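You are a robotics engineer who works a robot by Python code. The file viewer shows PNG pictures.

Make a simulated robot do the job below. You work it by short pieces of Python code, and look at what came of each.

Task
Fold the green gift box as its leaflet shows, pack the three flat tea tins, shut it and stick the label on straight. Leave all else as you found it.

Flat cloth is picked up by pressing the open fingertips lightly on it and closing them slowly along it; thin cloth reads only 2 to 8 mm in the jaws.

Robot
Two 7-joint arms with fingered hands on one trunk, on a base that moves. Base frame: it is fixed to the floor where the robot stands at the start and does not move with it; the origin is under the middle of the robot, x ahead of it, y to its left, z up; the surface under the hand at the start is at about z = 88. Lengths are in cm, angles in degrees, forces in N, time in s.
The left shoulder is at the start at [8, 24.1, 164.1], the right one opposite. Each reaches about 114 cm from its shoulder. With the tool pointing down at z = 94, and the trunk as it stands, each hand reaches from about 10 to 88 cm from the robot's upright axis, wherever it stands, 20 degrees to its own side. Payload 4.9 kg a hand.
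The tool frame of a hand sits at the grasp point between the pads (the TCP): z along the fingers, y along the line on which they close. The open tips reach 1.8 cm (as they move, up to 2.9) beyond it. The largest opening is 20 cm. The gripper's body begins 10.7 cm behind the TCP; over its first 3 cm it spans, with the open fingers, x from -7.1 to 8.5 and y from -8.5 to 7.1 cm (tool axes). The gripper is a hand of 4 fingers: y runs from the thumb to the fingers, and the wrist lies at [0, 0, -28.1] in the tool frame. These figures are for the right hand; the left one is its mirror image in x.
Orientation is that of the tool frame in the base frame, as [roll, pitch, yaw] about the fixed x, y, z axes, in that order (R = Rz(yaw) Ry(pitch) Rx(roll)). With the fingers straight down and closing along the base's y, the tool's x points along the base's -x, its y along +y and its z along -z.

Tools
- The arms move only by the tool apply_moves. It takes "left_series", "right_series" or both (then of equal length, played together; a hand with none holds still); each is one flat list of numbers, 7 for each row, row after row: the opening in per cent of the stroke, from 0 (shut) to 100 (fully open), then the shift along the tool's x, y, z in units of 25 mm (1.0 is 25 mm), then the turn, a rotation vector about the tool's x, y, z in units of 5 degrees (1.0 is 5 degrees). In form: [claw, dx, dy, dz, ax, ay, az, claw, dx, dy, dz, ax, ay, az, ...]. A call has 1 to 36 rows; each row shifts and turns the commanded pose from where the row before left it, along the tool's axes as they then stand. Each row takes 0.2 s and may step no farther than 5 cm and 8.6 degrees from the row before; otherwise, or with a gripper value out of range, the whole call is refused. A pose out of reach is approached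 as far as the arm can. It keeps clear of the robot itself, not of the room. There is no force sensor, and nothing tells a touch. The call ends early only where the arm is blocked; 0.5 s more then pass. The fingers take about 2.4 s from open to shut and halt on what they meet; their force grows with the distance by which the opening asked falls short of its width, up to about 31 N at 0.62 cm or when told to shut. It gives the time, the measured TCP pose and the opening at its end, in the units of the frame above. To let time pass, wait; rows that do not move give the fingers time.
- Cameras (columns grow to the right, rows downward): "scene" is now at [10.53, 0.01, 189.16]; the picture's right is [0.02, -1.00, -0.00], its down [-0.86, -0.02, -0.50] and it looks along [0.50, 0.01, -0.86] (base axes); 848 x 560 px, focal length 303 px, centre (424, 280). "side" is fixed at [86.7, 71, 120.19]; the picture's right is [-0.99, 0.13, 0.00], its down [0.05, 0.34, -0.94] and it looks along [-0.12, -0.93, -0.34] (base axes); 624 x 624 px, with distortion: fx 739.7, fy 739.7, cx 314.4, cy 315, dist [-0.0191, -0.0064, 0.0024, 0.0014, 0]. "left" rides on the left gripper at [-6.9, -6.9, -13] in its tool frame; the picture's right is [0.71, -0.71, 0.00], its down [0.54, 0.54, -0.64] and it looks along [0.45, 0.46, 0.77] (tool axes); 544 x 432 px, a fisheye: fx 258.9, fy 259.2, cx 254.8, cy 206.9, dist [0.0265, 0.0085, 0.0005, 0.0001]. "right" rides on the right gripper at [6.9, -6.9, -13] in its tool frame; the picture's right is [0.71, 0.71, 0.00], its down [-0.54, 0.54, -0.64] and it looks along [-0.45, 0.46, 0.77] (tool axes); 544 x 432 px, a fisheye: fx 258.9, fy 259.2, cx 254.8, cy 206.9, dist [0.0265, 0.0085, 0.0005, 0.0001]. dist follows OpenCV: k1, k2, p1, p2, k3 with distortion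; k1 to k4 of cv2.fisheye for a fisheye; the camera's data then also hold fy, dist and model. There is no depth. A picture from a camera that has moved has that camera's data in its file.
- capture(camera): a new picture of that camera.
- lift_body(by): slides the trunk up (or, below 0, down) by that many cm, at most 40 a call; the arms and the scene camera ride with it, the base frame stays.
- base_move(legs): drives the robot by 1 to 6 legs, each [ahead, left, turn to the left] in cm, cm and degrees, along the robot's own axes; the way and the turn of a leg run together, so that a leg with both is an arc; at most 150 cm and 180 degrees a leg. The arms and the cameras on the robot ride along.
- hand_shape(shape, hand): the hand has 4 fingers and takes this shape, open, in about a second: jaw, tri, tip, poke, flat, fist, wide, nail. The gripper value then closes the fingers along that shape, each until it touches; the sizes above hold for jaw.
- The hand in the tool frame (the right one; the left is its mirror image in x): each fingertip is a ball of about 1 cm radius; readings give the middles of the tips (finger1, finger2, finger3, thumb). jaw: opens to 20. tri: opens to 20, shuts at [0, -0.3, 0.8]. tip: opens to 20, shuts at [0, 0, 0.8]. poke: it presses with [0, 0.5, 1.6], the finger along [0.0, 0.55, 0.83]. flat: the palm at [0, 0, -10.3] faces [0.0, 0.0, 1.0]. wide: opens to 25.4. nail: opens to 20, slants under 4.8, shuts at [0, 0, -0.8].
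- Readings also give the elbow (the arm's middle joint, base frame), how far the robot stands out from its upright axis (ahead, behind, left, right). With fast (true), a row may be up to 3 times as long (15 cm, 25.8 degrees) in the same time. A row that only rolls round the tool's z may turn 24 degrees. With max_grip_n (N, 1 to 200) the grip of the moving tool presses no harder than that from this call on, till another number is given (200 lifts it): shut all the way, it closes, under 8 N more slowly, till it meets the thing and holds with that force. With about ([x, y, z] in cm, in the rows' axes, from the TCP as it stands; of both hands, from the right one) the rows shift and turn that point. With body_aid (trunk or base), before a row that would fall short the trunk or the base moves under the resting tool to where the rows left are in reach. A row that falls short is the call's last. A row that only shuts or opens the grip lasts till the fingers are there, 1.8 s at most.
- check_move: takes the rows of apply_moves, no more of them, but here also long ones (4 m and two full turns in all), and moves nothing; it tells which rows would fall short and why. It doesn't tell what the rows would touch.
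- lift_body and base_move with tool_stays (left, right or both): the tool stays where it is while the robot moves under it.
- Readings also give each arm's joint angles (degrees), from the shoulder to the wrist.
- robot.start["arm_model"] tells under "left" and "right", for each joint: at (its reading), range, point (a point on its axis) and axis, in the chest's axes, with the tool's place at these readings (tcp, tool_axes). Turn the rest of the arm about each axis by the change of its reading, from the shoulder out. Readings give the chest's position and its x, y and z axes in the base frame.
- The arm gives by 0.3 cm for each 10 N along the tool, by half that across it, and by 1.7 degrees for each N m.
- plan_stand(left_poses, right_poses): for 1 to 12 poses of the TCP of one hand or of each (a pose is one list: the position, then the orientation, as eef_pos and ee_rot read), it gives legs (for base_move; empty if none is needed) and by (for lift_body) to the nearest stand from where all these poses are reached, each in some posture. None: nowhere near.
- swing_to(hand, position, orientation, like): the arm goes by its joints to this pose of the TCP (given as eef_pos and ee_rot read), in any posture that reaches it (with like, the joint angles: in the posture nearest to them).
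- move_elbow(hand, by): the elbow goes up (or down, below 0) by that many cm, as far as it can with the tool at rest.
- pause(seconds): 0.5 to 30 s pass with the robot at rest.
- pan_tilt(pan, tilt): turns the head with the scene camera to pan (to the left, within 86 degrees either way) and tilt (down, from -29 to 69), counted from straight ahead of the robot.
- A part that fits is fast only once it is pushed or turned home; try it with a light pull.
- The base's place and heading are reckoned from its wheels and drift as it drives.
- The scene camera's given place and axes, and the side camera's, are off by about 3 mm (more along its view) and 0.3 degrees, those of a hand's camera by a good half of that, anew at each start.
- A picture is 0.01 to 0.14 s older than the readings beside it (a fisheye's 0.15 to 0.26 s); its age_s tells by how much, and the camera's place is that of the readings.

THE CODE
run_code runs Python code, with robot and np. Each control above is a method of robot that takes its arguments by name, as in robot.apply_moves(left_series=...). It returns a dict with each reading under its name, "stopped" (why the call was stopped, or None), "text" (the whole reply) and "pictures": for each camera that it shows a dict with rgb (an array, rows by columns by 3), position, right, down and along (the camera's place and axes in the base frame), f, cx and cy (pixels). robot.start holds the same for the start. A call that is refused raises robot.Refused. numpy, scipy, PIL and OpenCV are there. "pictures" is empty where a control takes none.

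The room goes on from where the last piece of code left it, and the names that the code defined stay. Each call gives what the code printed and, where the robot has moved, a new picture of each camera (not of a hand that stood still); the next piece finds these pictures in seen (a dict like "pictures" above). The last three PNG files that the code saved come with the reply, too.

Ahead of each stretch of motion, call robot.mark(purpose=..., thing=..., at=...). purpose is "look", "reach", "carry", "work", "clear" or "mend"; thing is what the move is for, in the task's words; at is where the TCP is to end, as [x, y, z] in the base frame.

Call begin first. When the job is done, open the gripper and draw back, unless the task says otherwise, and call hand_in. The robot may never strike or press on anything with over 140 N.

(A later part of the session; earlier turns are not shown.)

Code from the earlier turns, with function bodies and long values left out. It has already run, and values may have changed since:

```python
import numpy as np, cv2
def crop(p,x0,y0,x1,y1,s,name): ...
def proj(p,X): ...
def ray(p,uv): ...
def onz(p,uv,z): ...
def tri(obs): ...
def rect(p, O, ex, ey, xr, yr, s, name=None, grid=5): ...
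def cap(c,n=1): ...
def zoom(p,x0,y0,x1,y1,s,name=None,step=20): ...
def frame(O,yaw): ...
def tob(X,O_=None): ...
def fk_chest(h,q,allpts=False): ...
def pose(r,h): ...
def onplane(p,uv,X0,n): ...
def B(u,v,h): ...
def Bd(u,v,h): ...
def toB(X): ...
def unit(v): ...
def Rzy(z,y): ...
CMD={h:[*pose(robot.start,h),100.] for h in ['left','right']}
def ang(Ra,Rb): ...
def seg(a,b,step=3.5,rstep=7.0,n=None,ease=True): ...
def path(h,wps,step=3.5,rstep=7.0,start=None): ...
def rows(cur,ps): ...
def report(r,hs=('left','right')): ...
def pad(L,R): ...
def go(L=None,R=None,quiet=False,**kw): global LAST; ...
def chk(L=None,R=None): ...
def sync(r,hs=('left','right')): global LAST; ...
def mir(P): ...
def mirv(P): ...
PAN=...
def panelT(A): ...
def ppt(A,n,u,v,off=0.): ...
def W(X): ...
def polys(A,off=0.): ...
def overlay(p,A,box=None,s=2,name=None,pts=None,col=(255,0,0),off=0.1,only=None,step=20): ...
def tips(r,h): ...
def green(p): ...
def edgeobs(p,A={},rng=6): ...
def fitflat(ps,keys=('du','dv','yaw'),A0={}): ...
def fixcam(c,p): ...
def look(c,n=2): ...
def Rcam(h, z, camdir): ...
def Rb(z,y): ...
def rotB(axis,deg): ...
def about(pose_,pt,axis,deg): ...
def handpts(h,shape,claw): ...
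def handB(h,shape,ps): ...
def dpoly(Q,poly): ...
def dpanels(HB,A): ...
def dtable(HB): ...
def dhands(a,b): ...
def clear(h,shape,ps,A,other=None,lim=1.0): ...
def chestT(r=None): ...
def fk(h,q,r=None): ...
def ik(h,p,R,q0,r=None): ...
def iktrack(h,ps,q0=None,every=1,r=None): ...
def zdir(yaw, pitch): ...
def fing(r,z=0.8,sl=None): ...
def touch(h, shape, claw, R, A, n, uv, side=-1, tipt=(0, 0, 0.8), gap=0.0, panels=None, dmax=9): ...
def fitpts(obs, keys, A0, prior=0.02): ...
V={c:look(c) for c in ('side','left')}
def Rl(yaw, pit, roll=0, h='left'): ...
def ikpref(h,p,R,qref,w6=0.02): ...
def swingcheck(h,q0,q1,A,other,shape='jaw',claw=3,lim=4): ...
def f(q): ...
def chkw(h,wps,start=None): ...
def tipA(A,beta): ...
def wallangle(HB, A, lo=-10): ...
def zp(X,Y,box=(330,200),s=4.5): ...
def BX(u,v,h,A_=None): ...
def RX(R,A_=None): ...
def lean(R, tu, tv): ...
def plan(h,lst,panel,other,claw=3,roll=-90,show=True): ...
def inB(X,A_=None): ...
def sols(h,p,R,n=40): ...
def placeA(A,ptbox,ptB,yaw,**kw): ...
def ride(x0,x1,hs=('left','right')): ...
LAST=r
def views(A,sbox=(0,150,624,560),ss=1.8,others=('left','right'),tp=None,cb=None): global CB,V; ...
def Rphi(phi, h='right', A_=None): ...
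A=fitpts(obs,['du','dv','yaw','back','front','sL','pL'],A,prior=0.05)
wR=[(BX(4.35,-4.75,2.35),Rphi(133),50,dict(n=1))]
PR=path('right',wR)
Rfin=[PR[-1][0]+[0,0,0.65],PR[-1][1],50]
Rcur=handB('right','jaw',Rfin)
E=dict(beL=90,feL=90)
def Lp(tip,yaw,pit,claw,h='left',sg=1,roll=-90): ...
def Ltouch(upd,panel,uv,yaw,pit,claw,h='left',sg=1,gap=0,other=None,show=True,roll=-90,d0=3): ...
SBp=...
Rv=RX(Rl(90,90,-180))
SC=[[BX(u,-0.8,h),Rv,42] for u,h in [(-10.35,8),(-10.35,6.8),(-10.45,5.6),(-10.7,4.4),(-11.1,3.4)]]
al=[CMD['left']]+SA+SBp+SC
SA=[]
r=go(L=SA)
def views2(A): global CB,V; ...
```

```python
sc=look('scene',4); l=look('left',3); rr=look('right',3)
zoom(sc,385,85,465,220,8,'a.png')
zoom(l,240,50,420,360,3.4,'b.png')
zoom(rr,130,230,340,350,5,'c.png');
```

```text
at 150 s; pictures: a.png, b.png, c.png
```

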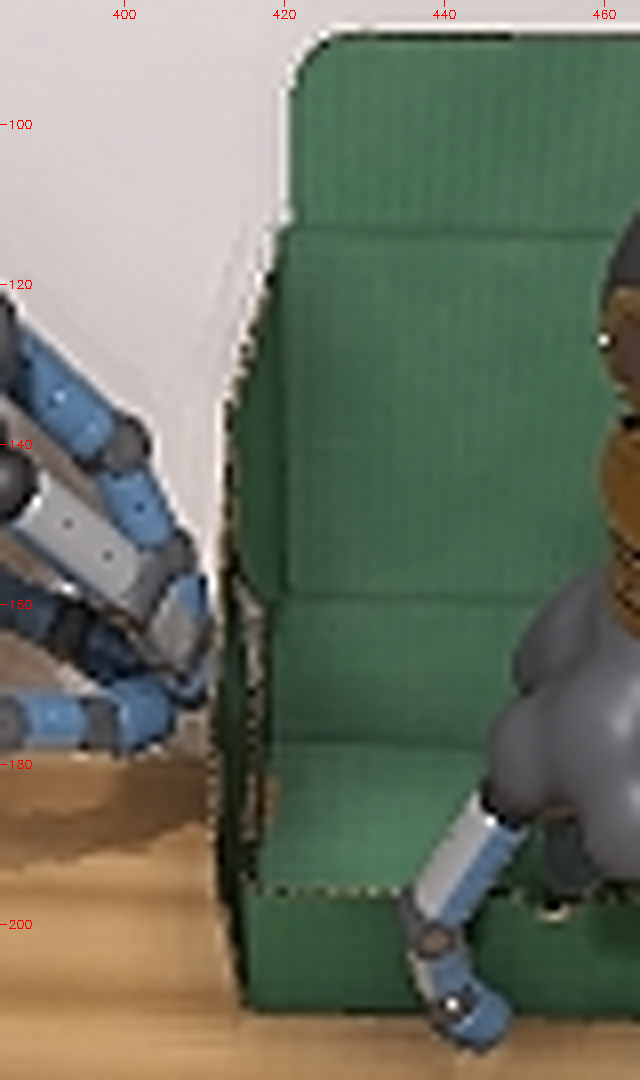

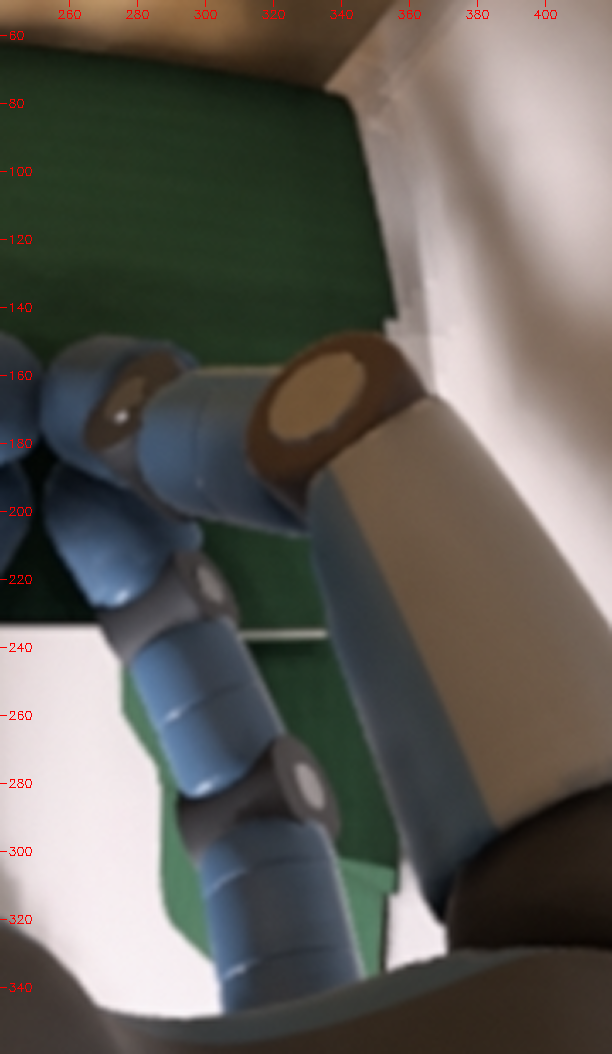

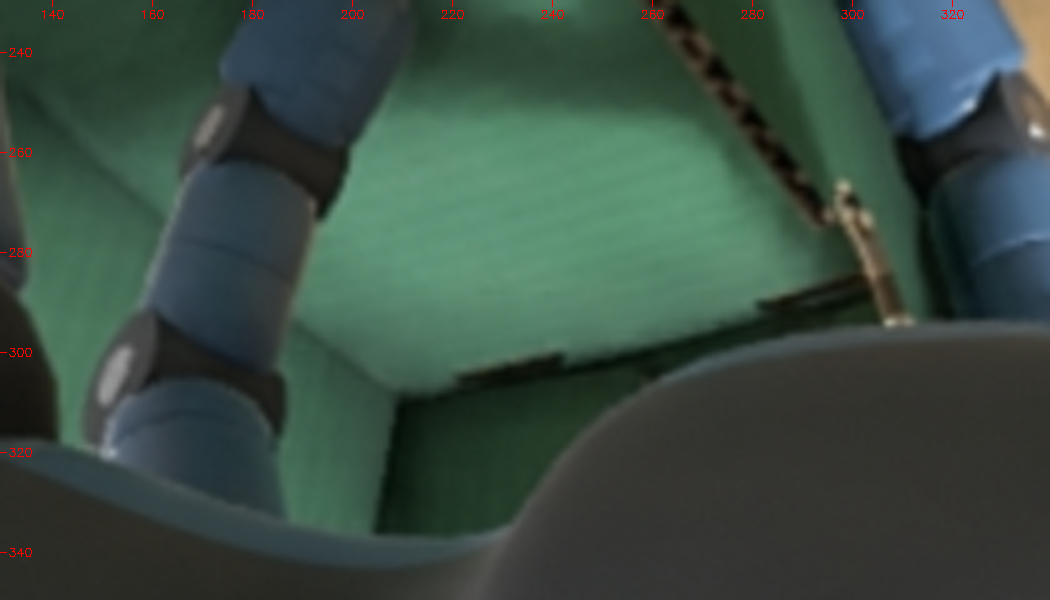

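```python
obs=[(V['scene'],'base',(-11.85,-7.7),zp(332,607,*CB)),(V['scene'],'front',(-11.6,-14.9),zp(335,519,*CB)),(V['scene'],'back',(-11.6,15.05),zp(352,297,*CB)),(V['scene'],'front',(0,-14.9),zp(565,521,*CB)),(V['scene'],'base',(-11.6,7.7),zp(352,404,*CB)),
(V['left'],'base',(-11.85,-7.7),np.array([181,59.5])),(V['left'],'base',(-11.85,7.7),np.array([342,78.])),(V['left'],'sL',(-19.2,7.7),np.array([356,143.])),(V['right'],'base',(-11.6,7.7),np.array([208,309.])),(V['right'],'base',(-11.25,4.05),np.array([232,303.]))]
A=fitpts(obs,['du','dv','yaw','front','sL','back'],dict(A,du=-14.3,sL=84),prior=0.05); print(A)
print(inB(pose(LAST,'right')[0]).round(2),inB(pose(LAST,'left')[0]).round(2))
A.update(pL=3,iL=3,flL=75)
A0=dict(A); Af=dict(A,dv=A['dv']-11,du=A['du']+0.35)
wL=[(BX(-19.5,-1.3,11),RX(Rl(80,40,-180)),3,dict(n=2)),(BX(-26.3,-1.6,7.6),RX(Rl(76,30,-180)),3,dict(n=3)),(BX(-26.6,-3,7.2),RX(Rl(76,30,-180)),3,dict(n=4)),(BX(-26.6,-1.8,7.0,Af),RX(Rl(76,30,-180)),3,dict(n=7))]
wR=[(None,None,50,dict(n=4)),(CMD['right'][0]+[0,0,0.95],None,50,dict(n=1)),(BX(3.4,-8.0,2.5),Rphi(120),50,dict(n=2)),(BX(4.4,-9.8,2.5),Rphi(135),50,dict(n=2)),(BX(5.2,-10.8,2.5,Af),Rphi(135),50,dict(n=7))]
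PL=path('left',wL); PR=path('right',wR)
print(len(PL),len(PR),chkw('left',PL),chkw('right',PR))
for w in PL: print(clear('left','jaw',w,dict(A,sL=40,pL=0,iL=0,flL=35),None,1.5),end=' | ')
```

```text
resid [-1.   0.2 -1.5 -0.5 -1.5 -0.1 -0.7  0.3 -1.   0.2  0.4  1.8 -1.1  2.6
  0.3  0.4  1.   1.2 -0.   1.1]
{'du': -14.29, 'dv': 37.25, 'yaw': -0.78, 'front': 85.48, 'back': 89.79, 'lid': 1, 'beL': 90, 'feL': 90, 'sL': 81.14, 'pL': 8, 'tuck': 0, 'flR': -4.29, 'iL': 8}
[ 3.46 -6.87  2.19] [-15.54  -1.89  12.73]
16 16 every row is in reach every row is in reach
 iL:0.9(thm@-28.0,0.7+) |  iL:-0.5(thm@-27.0,0.6+) |  iL:-1.2(f1d@-25.3,-2.8-) |  iL:-1.1(f3d@-26.9,-0.0-) |  iL:0.6(f2d@-28.2,-3.2-) |  iL:0.7(f2d@-28.2,-3.5-) |  iL:0.8(f2d@-28.2,-3.9-) |  iL:0.9(f2d@-28.1,-4.2-) |  iL:1.0(f2d@-28.1,-4.6-) |  iL:1.1(f2d@-28.1,-6.0-) |  iL:1.1(f2d@-28.0,-7.4-) |  |  |  |  |  |
at 150 s; pictures: scene, side
```

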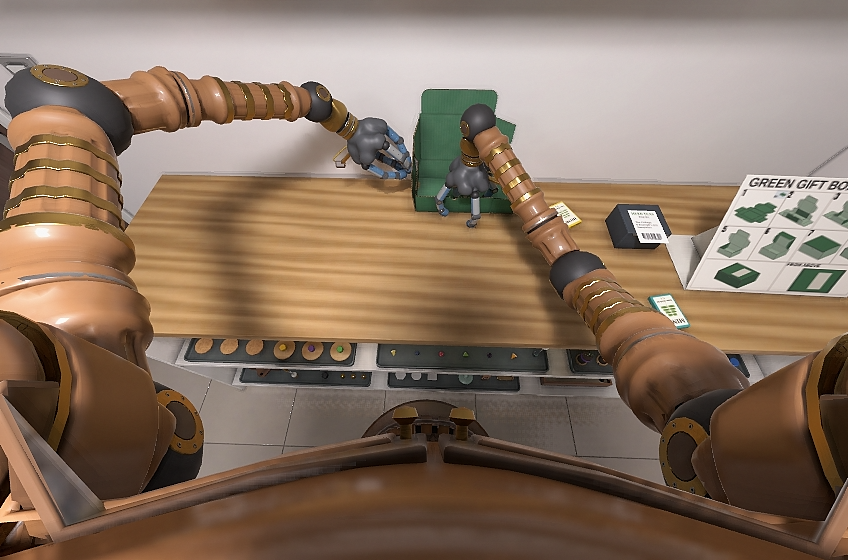

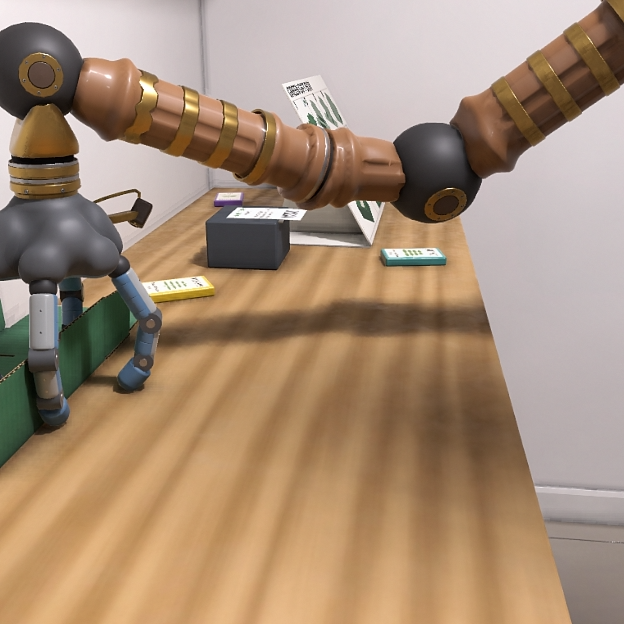

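```python
A['yaw']=0.0; Af=dict(A,dv=A['dv']-11,du=A['du']-1.0)
wL=[(BX(-19.5,-1.3,11),RX(Rl(80,40,-180)),3,dict(n=2)),(BX(-26.3,-1.6,7.6),RX(Rl(76,30,-180)),3,dict(n=3)),(BX(-26.6,-3,7.2),RX(Rl(76,30,-180)),3,dict(n=4)),(BX(-26.6,-1.8,7.0,Af),RX(Rl(76,30,-180)),3,dict(n=7))]
wR=[(None,None,50,dict(n=4)),(CMD['right'][0]+[0,0,0.95],None,50,dict(n=1)),(BX(3.9,-8.2,2.5),Rphi(121),50,dict(n=2)),(BX(5.4,-10,2.5),Rphi(135.5),50,dict(n=2)),(BX(5.4,-10.8,2.5,Af),Rphi(135.5),50,dict(n=7))]
PL=path('left',wL); PR=path('right',wR)
robot.mark(purpose='mend',thing='gift box, drawn off the wall to free the lid flap',at=list(PR[-1][0]))
r=go(L=PL,R=PR); print('R elbow',toB(np.array(LAST['right_elbow'])).round(0))
A=dict(Af,back=64,lid=4,front=62,sL=42,pL=0,iL=0,flL=35,beL=70,feL=70)
views2(A)
```

```text
left tcp [-41.89  24.42   7.2 ] err [ 0.   -0.03  0.2 ] rot err 0.4 gap 0.67 jaw q [61.6, 80.2, -113.6, 90.2, -30.2, 39.2, 43.7]
right tcp [-9.77 15.63  2.48] err [ 0.12  0.18 -0.02] rot err 0.2 gap 9.94 jaw q [40.0, 52.7, -81.1, 106.3, 55.0, -106.7, -76.6]
t 154.8 stopped None chest [29.85, 31.75, 135.77]
R elbow [23. -8. 21.]
scene crop ((370, 140), 6)
at 155 s; pictures: scene, right, left, side, a.png, b.png, c.png
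```

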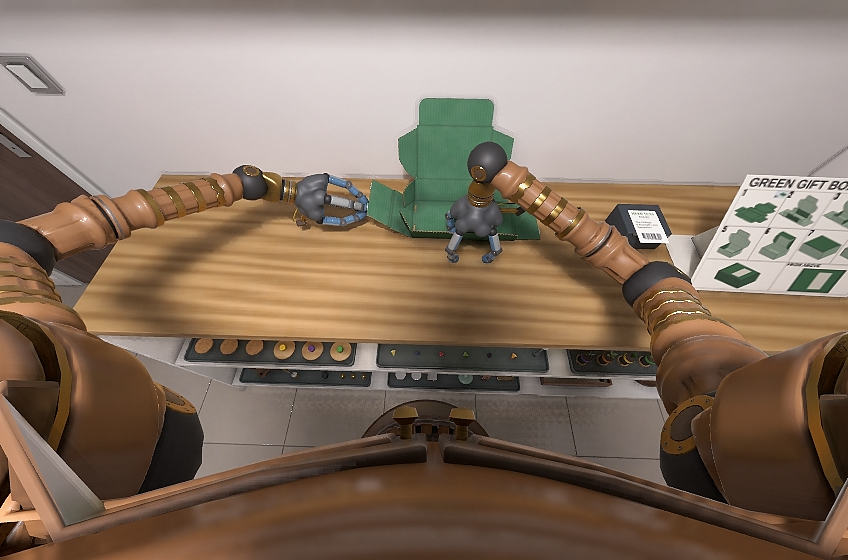

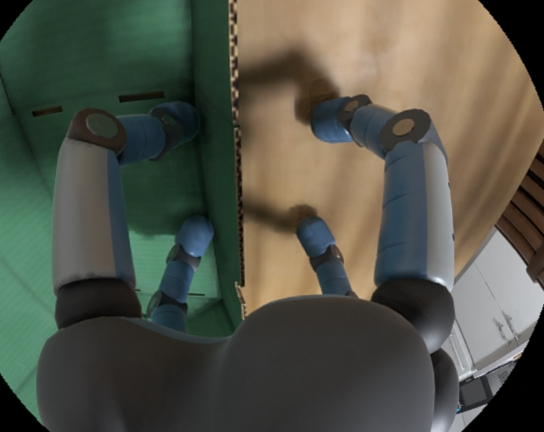

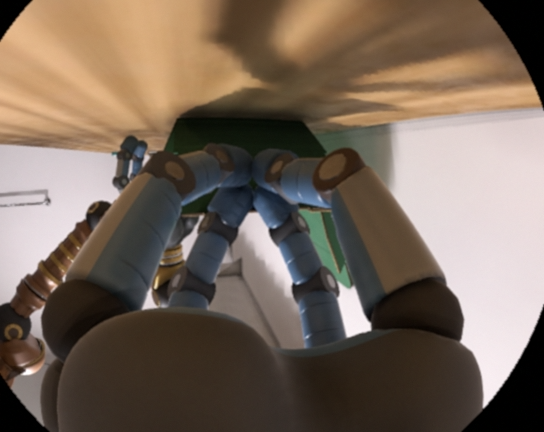

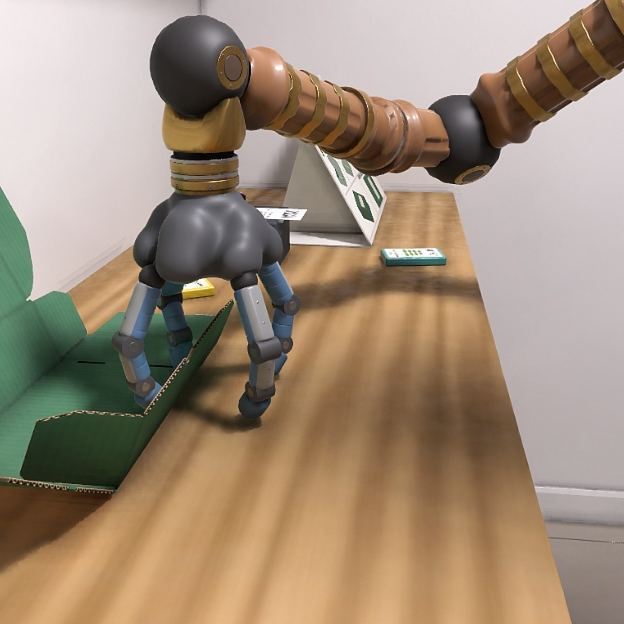

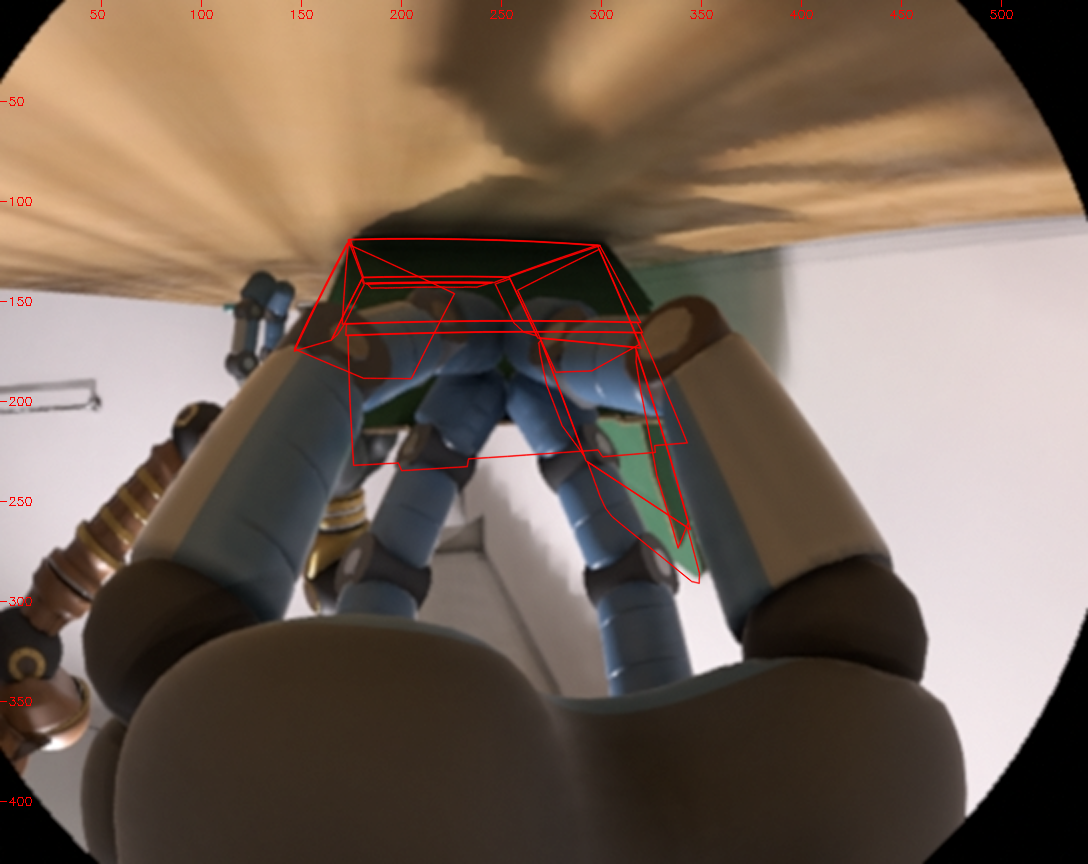

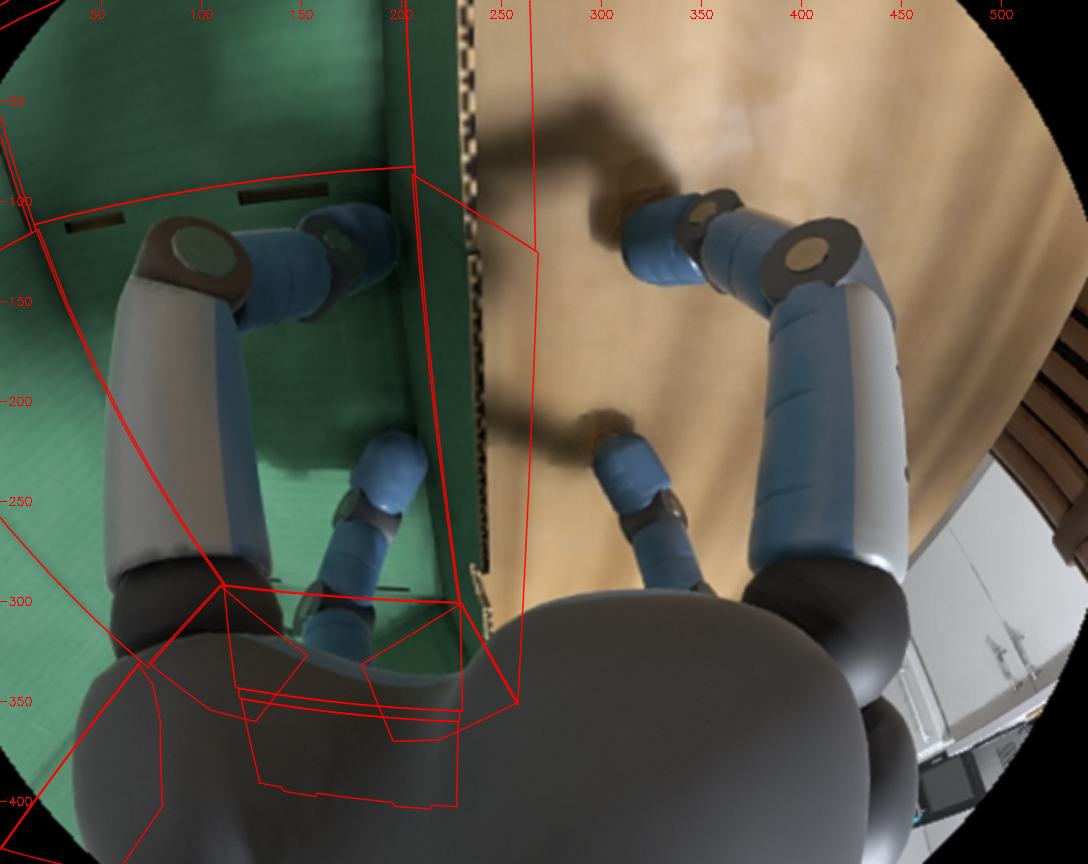

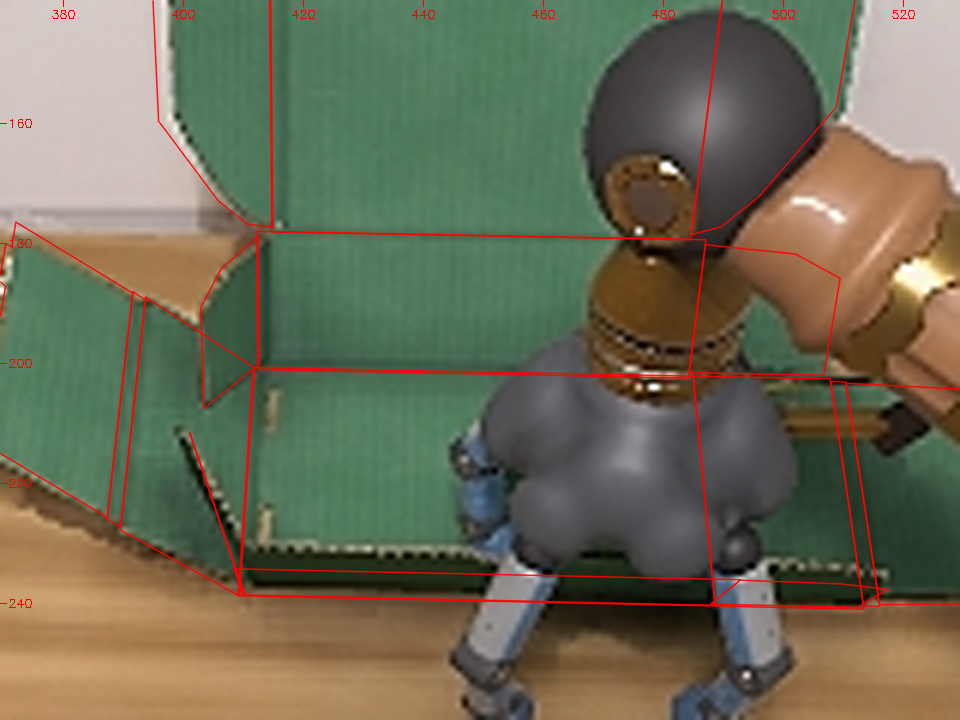

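```python
obs=[(V['scene'],'base',(-11.85,-7.7),zp(243,598,*CB)),(V['scene'],'front',(-11.6,-14.9),zp(243,548,*CB)),(V['scene'],'back',(-11.6,15.05),zp(265,232,*CB)),(V['scene'],'base',(-11.25,4.05),zp(272,411,*CB)),(V['scene'],'base',(-11.25,-4.05),zp(266,525,*CB)),(V['scene'],'flL',(-17.2,21.6),zp(174,117,*CB)),(V['scene'],'iL',(-27.1,7.1),zp(14,237,*CB)),(V['scene'],'feL',(-18.8,-13.2),zp(180,430,*CB)),(V['scene'],'feR',(18.8,-13.2),zp(888,577,*CB)),
(V['left'],'base',(-11.85,-7.7),np.array([177,118.5])),(V['left'],'base',(-11.85,7.7),np.array([302,121.])),(V['left'],'flL',(-17.2,27.1),np.array([339,272.])),(V['right'],'base',(11.25,4.05),np.array([46,110.5])),(V['right'],'base',(11.25,-4.05),np.array([141,96.5])),(V['right'],'front',(11.6,-14.9),np.array([236,126.])),
(V['side'],'front',(-11.6,-14.9),np.array([144,413.])),(V['side'],'feL',(-18.8,-13.2),np.array([36,422.])),(V['side'],'feR',(18.8,-13.2),np.array([232,302.])),(V['side'],'beR',(18.8,13.2),np.array([68,293.])),(V['side'],'beR',(18.8,8),np.array([88,335.])),(V['side'],'base',(11.25,4.05),np.array([92,362.]))]
A=fitpts(obs,['du','dv','yaw','front','sL','back','flL','feL','lid'],A,prior=0.05); print(A)
print(inB(pose(LAST,'right')[0]).round(2),inB(pose(LAST,'left')[0]).round(2))
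Rfin=[BX(5.3,-5.0,2.2),Rphi(135),50]; Rcur=handB('right','jaw',Rfin); print(clear('right','jaw',Rfin,A))
# clearance between the inner panel's rear edge and the flap
def edge_gap(A1,n='iL',m='flL',sg=-1):
    T=panelT(A1); P=np.array([T[n][0]@[sg*u,7.4-0.3*(u-20)/7.1,0]+T[n][1] for u in np.linspace(20,27.1,15)]); Q=(P-T[m][1])@T[m][0]; return round(float(dpoly(Q,PAN[m][3]).min()),2)
for s,b in ((50,4),(60,5),(70,6),(80,8),(90,15),(90,30),(90,50),(90,65),(90,80)): print(s,b,[edge_gap(dict(A,sL=s,pL=b/2,iL=b/2,back=bk,lid=2)) for bk in (A['back'],70,76,83,90)])
```

```text
resid [-0.4 -1.7 -1.  -0.8 -1.  -0.8 -1.3  0.1 -1.6  1.  -0.3 -1.4 -1.4 -1.1
 -1.1 -1.1  0.1 -1.3  1.2 -0.2  0.7  0.7 -0.   1.1  0.1 -0.4  1.4 -1.7
 -0.4 -0.2  0.1  1.4  1.  -0.2 -0.3 -1.1  0.1  1.3 -0.2 -0.9  0.6  1.6]
{'du': -15.15, 'dv': 26.77, 'yaw': -0.13, 'front': 68.74, 'back': 68.82, 'lid': -6.3, 'beL': 70, 'feL': 62.34, 'sL': 37.23, 'pL': 0, 'tuck': 0, 'flR': -4.29, 'iL': 0, 'flL': 43.63}
[  5.41 -11.12   2.48] [-26.73  -2.41   7.2 ]
 base:0.1(f3d@1.1,-0.8+) front:-0.9(f1m@10.8,-14.6-) feR:-0.4(f1m@10.8,-14.6-) table:0.3(f1d)
50 4 [5.41, 5.37, 5.23, 5.22, 5.35]
60 5 [3.76, 3.67, 3.58, 3.68, 3.99]
70 6 [1.49, 1.27, 1.03, 1.99, 2.64]
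80 8 [1.58, 1.37, 0.34, 0.26, 1.47]
90 15 [2.08, 1.92, 1.12, 0.26, 0.01]
90 30 [2.11, 1.95, 1.16, 0.33, 0.03]
90 50 [2.16, 2.0, 1.22, 0.42, 0.02]
90 65 [2.19, 2.04, 1.27, 0.48, 0.1]
90 80 [2.23, 2.07, 1.31, 0.54, 0.17]
at 155 s; pictures: none, as the robot has not moved
```

```python
Rp_=lean(Rphi(135),0,2)
PR=path('right',[(BX(5.3,-5.7,2.45),Rp_,50,dict(n=3)),(BX(5.3,-5.6,1.3),Rp_,50,dict(n=2))])
Rcur=handB('right','jaw',[BX(5.3,-5.6,2.2),Rp_,50])
SA=[]
for s,b,u,yw,pit in [(38,0,-25.8,76,30),(45,2,-25,76,30),(53,3,-24.4,77,31),(61,4,-24,78,33),(69,5,-23.7,79,36),(76,6,-23.7,80,39),(82,8,-23.7,81,42),(87,11,-23.8,81,45),(90,17,-24,82,47)]:
    SA.append(Ltouch(dict(beL=max(70,s),feL=max(70,s),sL=s,pL=b/2,iL=b/2),'iL',(u,-1.4),yw,pit,3,other=Rcur,roll=-180,d0=4.5))
PL=path('left',[(SA[0][0]+Bd(-0.3,0,-0.3),SA[0][1],3,dict(n=5))])+SA
print(chkw('left',PL))
robot.mark(purpose='work',thing='left side wall of the gift box',at=list(SA[-1][0]))
r=go(L=PL,R=PR)
A.update(E,sL=90,pL=8,iL=8)
views2(A)
```

```text
{'beL': 70, 'feL': 70, 'sL': 38, 'pL': 0.0, 'iL': 0.0} d 2.4 tcp [-25.4  -1.7   6.4]  iL:-0.0(f2m@-27.4,-3.7-) hands:21.6(f2d/f3p)
{'beL': 70, 'feL': 70, 'sL': 45, 'pL': 1.0, 'iL': 1.0} d 2.3 tcp [-23.8  -1.7   7.6]  iL:-0.0(f2m@-27.7,-4.2-) hands:20.0(f2d/f3p)
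{'beL': 70, 'feL': 70, 'sL': 53, 'pL': 1.5, 'iL': 1.5} d 1.9 tcp [-21.9  -1.7   8.9]  iL:-0.0(f2m@-27.3,-4.2-) hands:18.2(f2d/f3p)
{'beL': 70, 'feL': 70, 'sL': 61, 'pL': 2.0, 'iL': 2.0} d 1.6 tcp [-20.1  -1.6   9.9]  iL:-0.0(f2d@-25.3,-3.2-) hands:16.5(f2d/f3p)
{'beL': 70, 'feL': 70, 'sL': 69, 'pL': 2.5, 'iL': 2.5} d 1.4 tcp [-18.3  -1.6  10.6]  iL:-0.0(f2d@-25.1,-3.2-) hands:14.9(f2d/f3p)
{'beL': 76, 'feL': 76, 'sL': 76, 'pL': 3.0, 'iL': 3.0} d 1.4 tcp [-16.8  -1.6  11.3]  iL:-0.0(f2d@-23.7,-2.3-) hands:13.4(f2d/palm)
{'beL': 82, 'feL': 82, 'sL': 82, 'pL': 4.0, 'iL': 4.0} d 1.4 tcp [-15.5  -1.6  11.7]  iL:-0.0(f2d@-23.7,-2.3-) hands:12.0(f2d/palm)
{'beL': 87, 'feL': 87, 'sL': 87, 'pL': 5.5, 'iL': 5.5} d 1.4 tcp [-14.2  -1.6  12.1]  iL:-0.0(f2d@-23.8,-2.3-) hands:10.6(f2d/palm)
{'beL': 90, 'feL': 90, 'sL': 90, 'pL': 8.5, 'iL': 8.5} d 1.3 tcp [-13.   -1.6  12.4]  iL:-0.0(f2d@-24.0,-2.3-) hands:9.4(f2d/palm)
every row is in reach
left tcp [-28.32  25.09  12.52] err [-0.15 -0.14  0.1 ] rot err 0.5 gap 0.7 jaw q [40.5, 101.4, -121.1, 96.5, -32.1, 28.9, 64.8]
right tcp [-10.08  21.28   2.28] err [-0.22  0.12  0.98] rot err 1.5 gap 9.99 jaw q [35.9, 60.6, -83.1, 95.5, 61.7, -98.4, -78.7]
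t 158.2 stopped None chest [29.7, 31.89, 135.68]
scene crop ((370, 140), 6)
at 158 s; pictures: scene, right, left, side, a.png, b.png, c.png
```

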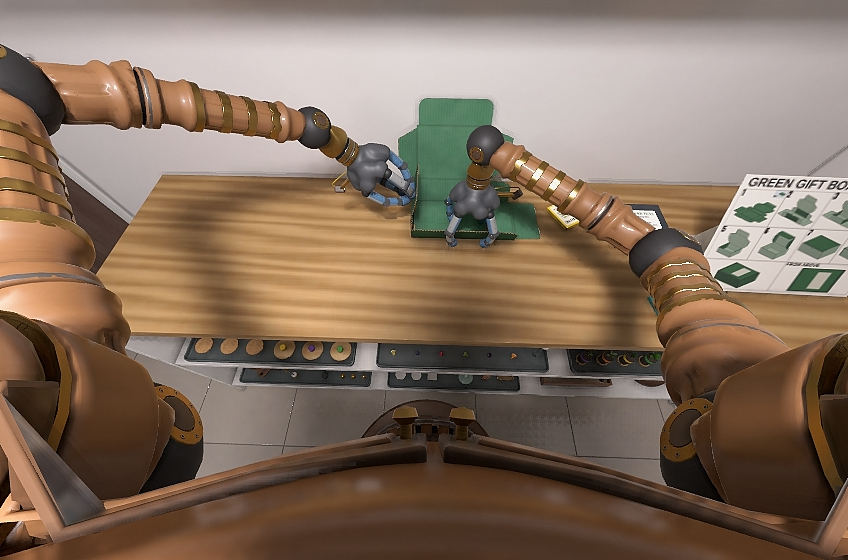

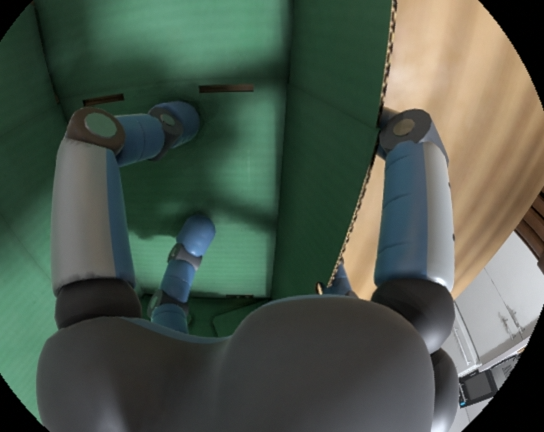

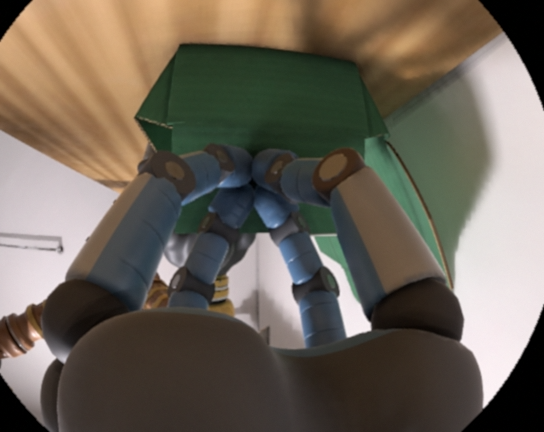

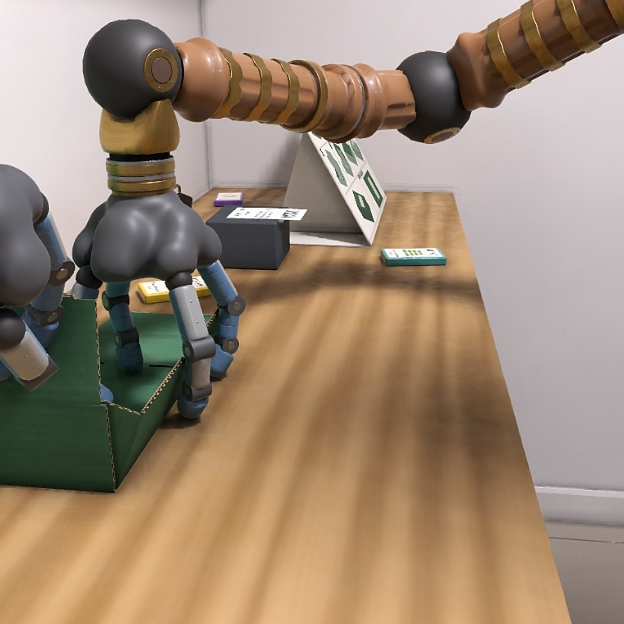

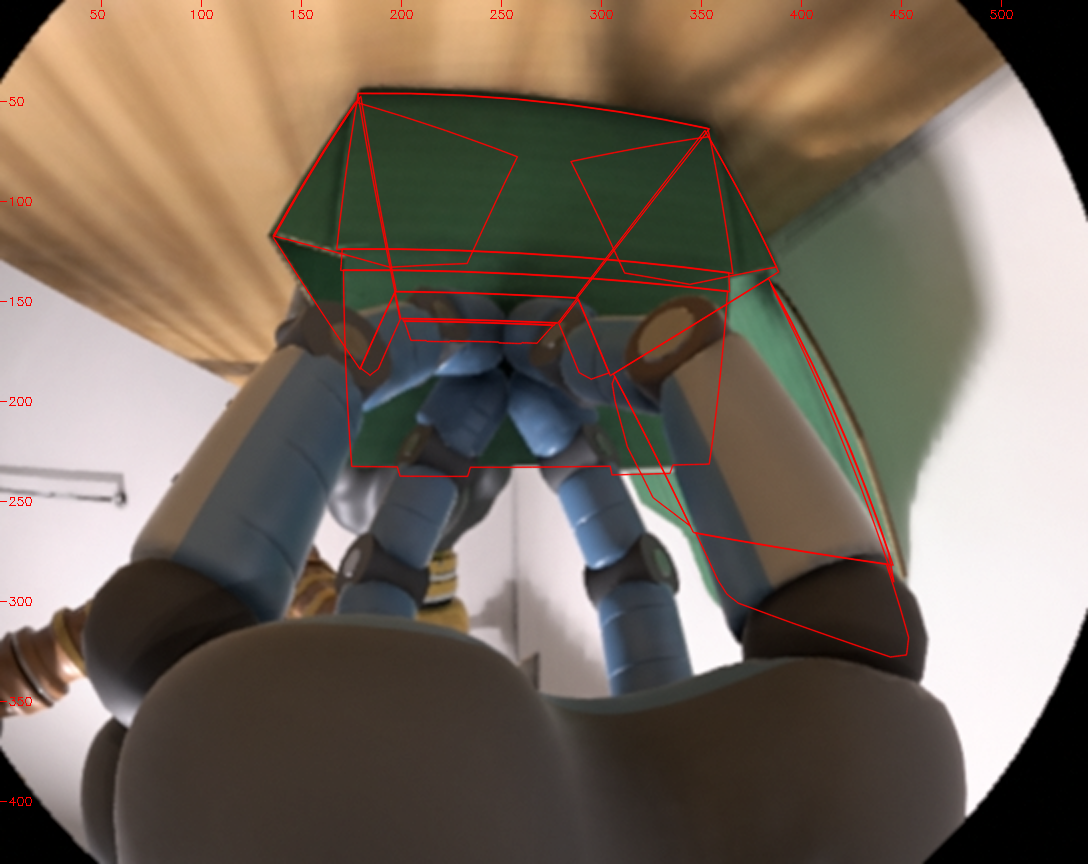

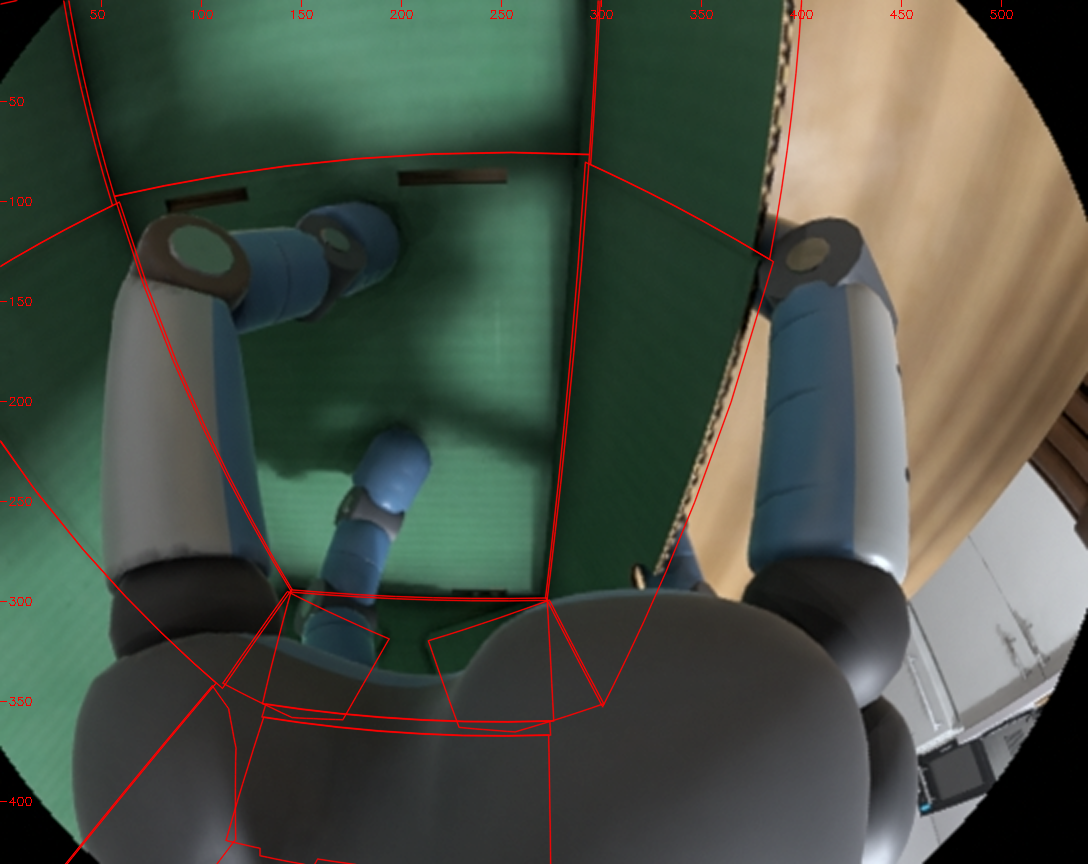

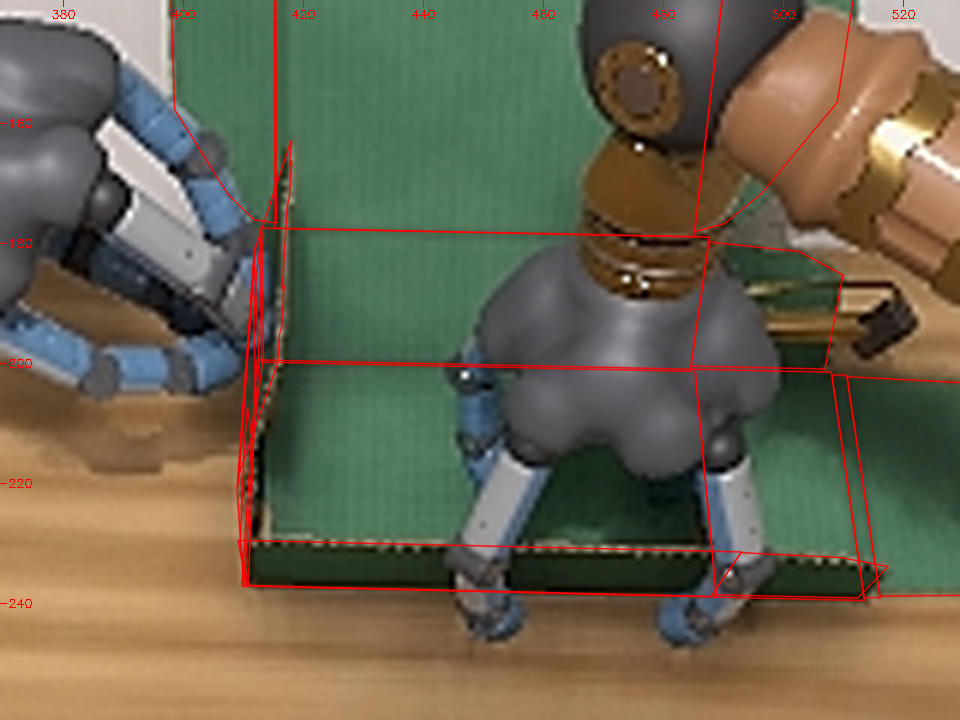

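```python
Rcur=handB('right','jaw',[*pose(LAST,'right'),50])
SBp=[Ltouch(dict(E,sL=s,pL=b/2,iL=b/2),'iL',(u,-1.3),yw,pit,cl,other=Rcur,roll=-180,d0=1.6) for s,b,u,yw,pit,cl in [(92,22,-24.2,83,51,6),(93,29,-24.4,84,55,10),(94,36,-24.5,85,59,15),(94,44,-24.6,87,63,20),(94,52,-24.6,88,67,25),(93,60,-24.6,90,71,30),(92,68,-24.5,90,75,34)]]
print(chkw('left',SBp))
robot.mark(purpose='work',thing='left inner panel of the gift box',at=list(SBp[-1][0]))
r=go(L=SBp); report(r,['right'])
A.update(sL=92,pL=34,iL=34)
views2(A); overlay(V['side'],A,(0,230,260,520),3.4,'b.png');
```

```text
{'beL': 90, 'feL': 90, 'sL': 92, 'pL': 11.0, 'iL': 11.0} d 1.3 tcp [-12.3  -1.5  12.5]  iL:-0.0(f2d@-24.3,-2.4-) hands:8.3(f2d/palm)
{'beL': 90, 'feL': 90, 'sL': 93, 'pL': 14.5, 'iL': 14.5} d 1.3 tcp [-11.6  -1.5  12.5]  iL:-0.0(f2d@-24.5,-2.7-) hands:7.3(f2d/palm)
{'beL': 90, 'feL': 90, 'sL': 94, 'pL': 18.0, 'iL': 18.0} d 1.3 tcp [-11.1  -1.5  12.3]  iL:-0.0(f2d@-24.6,-3.1-) hands:6.3(f2d/palm)
{'beL': 90, 'feL': 90, 'sL': 94, 'pL': 22.0, 'iL': 22.0} d 1.2 tcp [-10.7  -1.4  11.9]  iL:-0.0(f2d@-24.7,-3.4-) hands:5.6(f2d/palm)
{'beL': 90, 'feL': 90, 'sL': 94, 'pL': 26.0, 'iL': 26.0} d 1.2 tcp [-10.4  -1.4  11.5]  feL:0.8(f1d@-18.6,-15.4-) pL:0.9(f1d@-20.8,-3.9-) iL:-0.0(f2d@-24.7,-3.8-) hands:5.0(f2m/palm)
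{'beL': 90, 'feL': 90, 'sL': 93, 'pL': 30.0, 'iL': 30.0} d 1.2 tcp [-10.4  -1.3  11.1]  feL:0.7(f1d@-18.3,-15.1-) iL:-0.0(f3d@-24.6,1.5-) hands:4.7(f2m/palm)
{'beL': 90, 'feL': 90, 'sL': 92, 'pL': 34.0, 'iL': 34.0} d 1.2 tcp [-10.5  -1.3  10.7]  feL:0.9(f1d@-17.9,-14.9-) iL:-0.0(f2d@-24.5,-4.4-) hands:4.3(f2m/palm)
every row is in reach
left tcp [-25.65  25.58  10.99] err [0.02 0.08 0.24] rot err 0.5 gap 7.04 jaw q [22.5, 109.5, -126.8, 90.4, -53.7, 43.7, 90.0]
t 160.1 stopped None chest [29.83, 31.78, 135.68]
right tcp [-9.92 21.33  2.25] err [-0.06  0.17  0.95] rot err 1.6 gap 9.98 jaw q [35.9, 61.3, -83.9, 95.5, 62.2, -97.8, -78.3]
t 160.1 stopped None chest [29.83, 31.78, 135.68]
scene crop ((370, 140), 6)
at 160 s; pictures: scene, left, side, a.png, c.png, b.png
```

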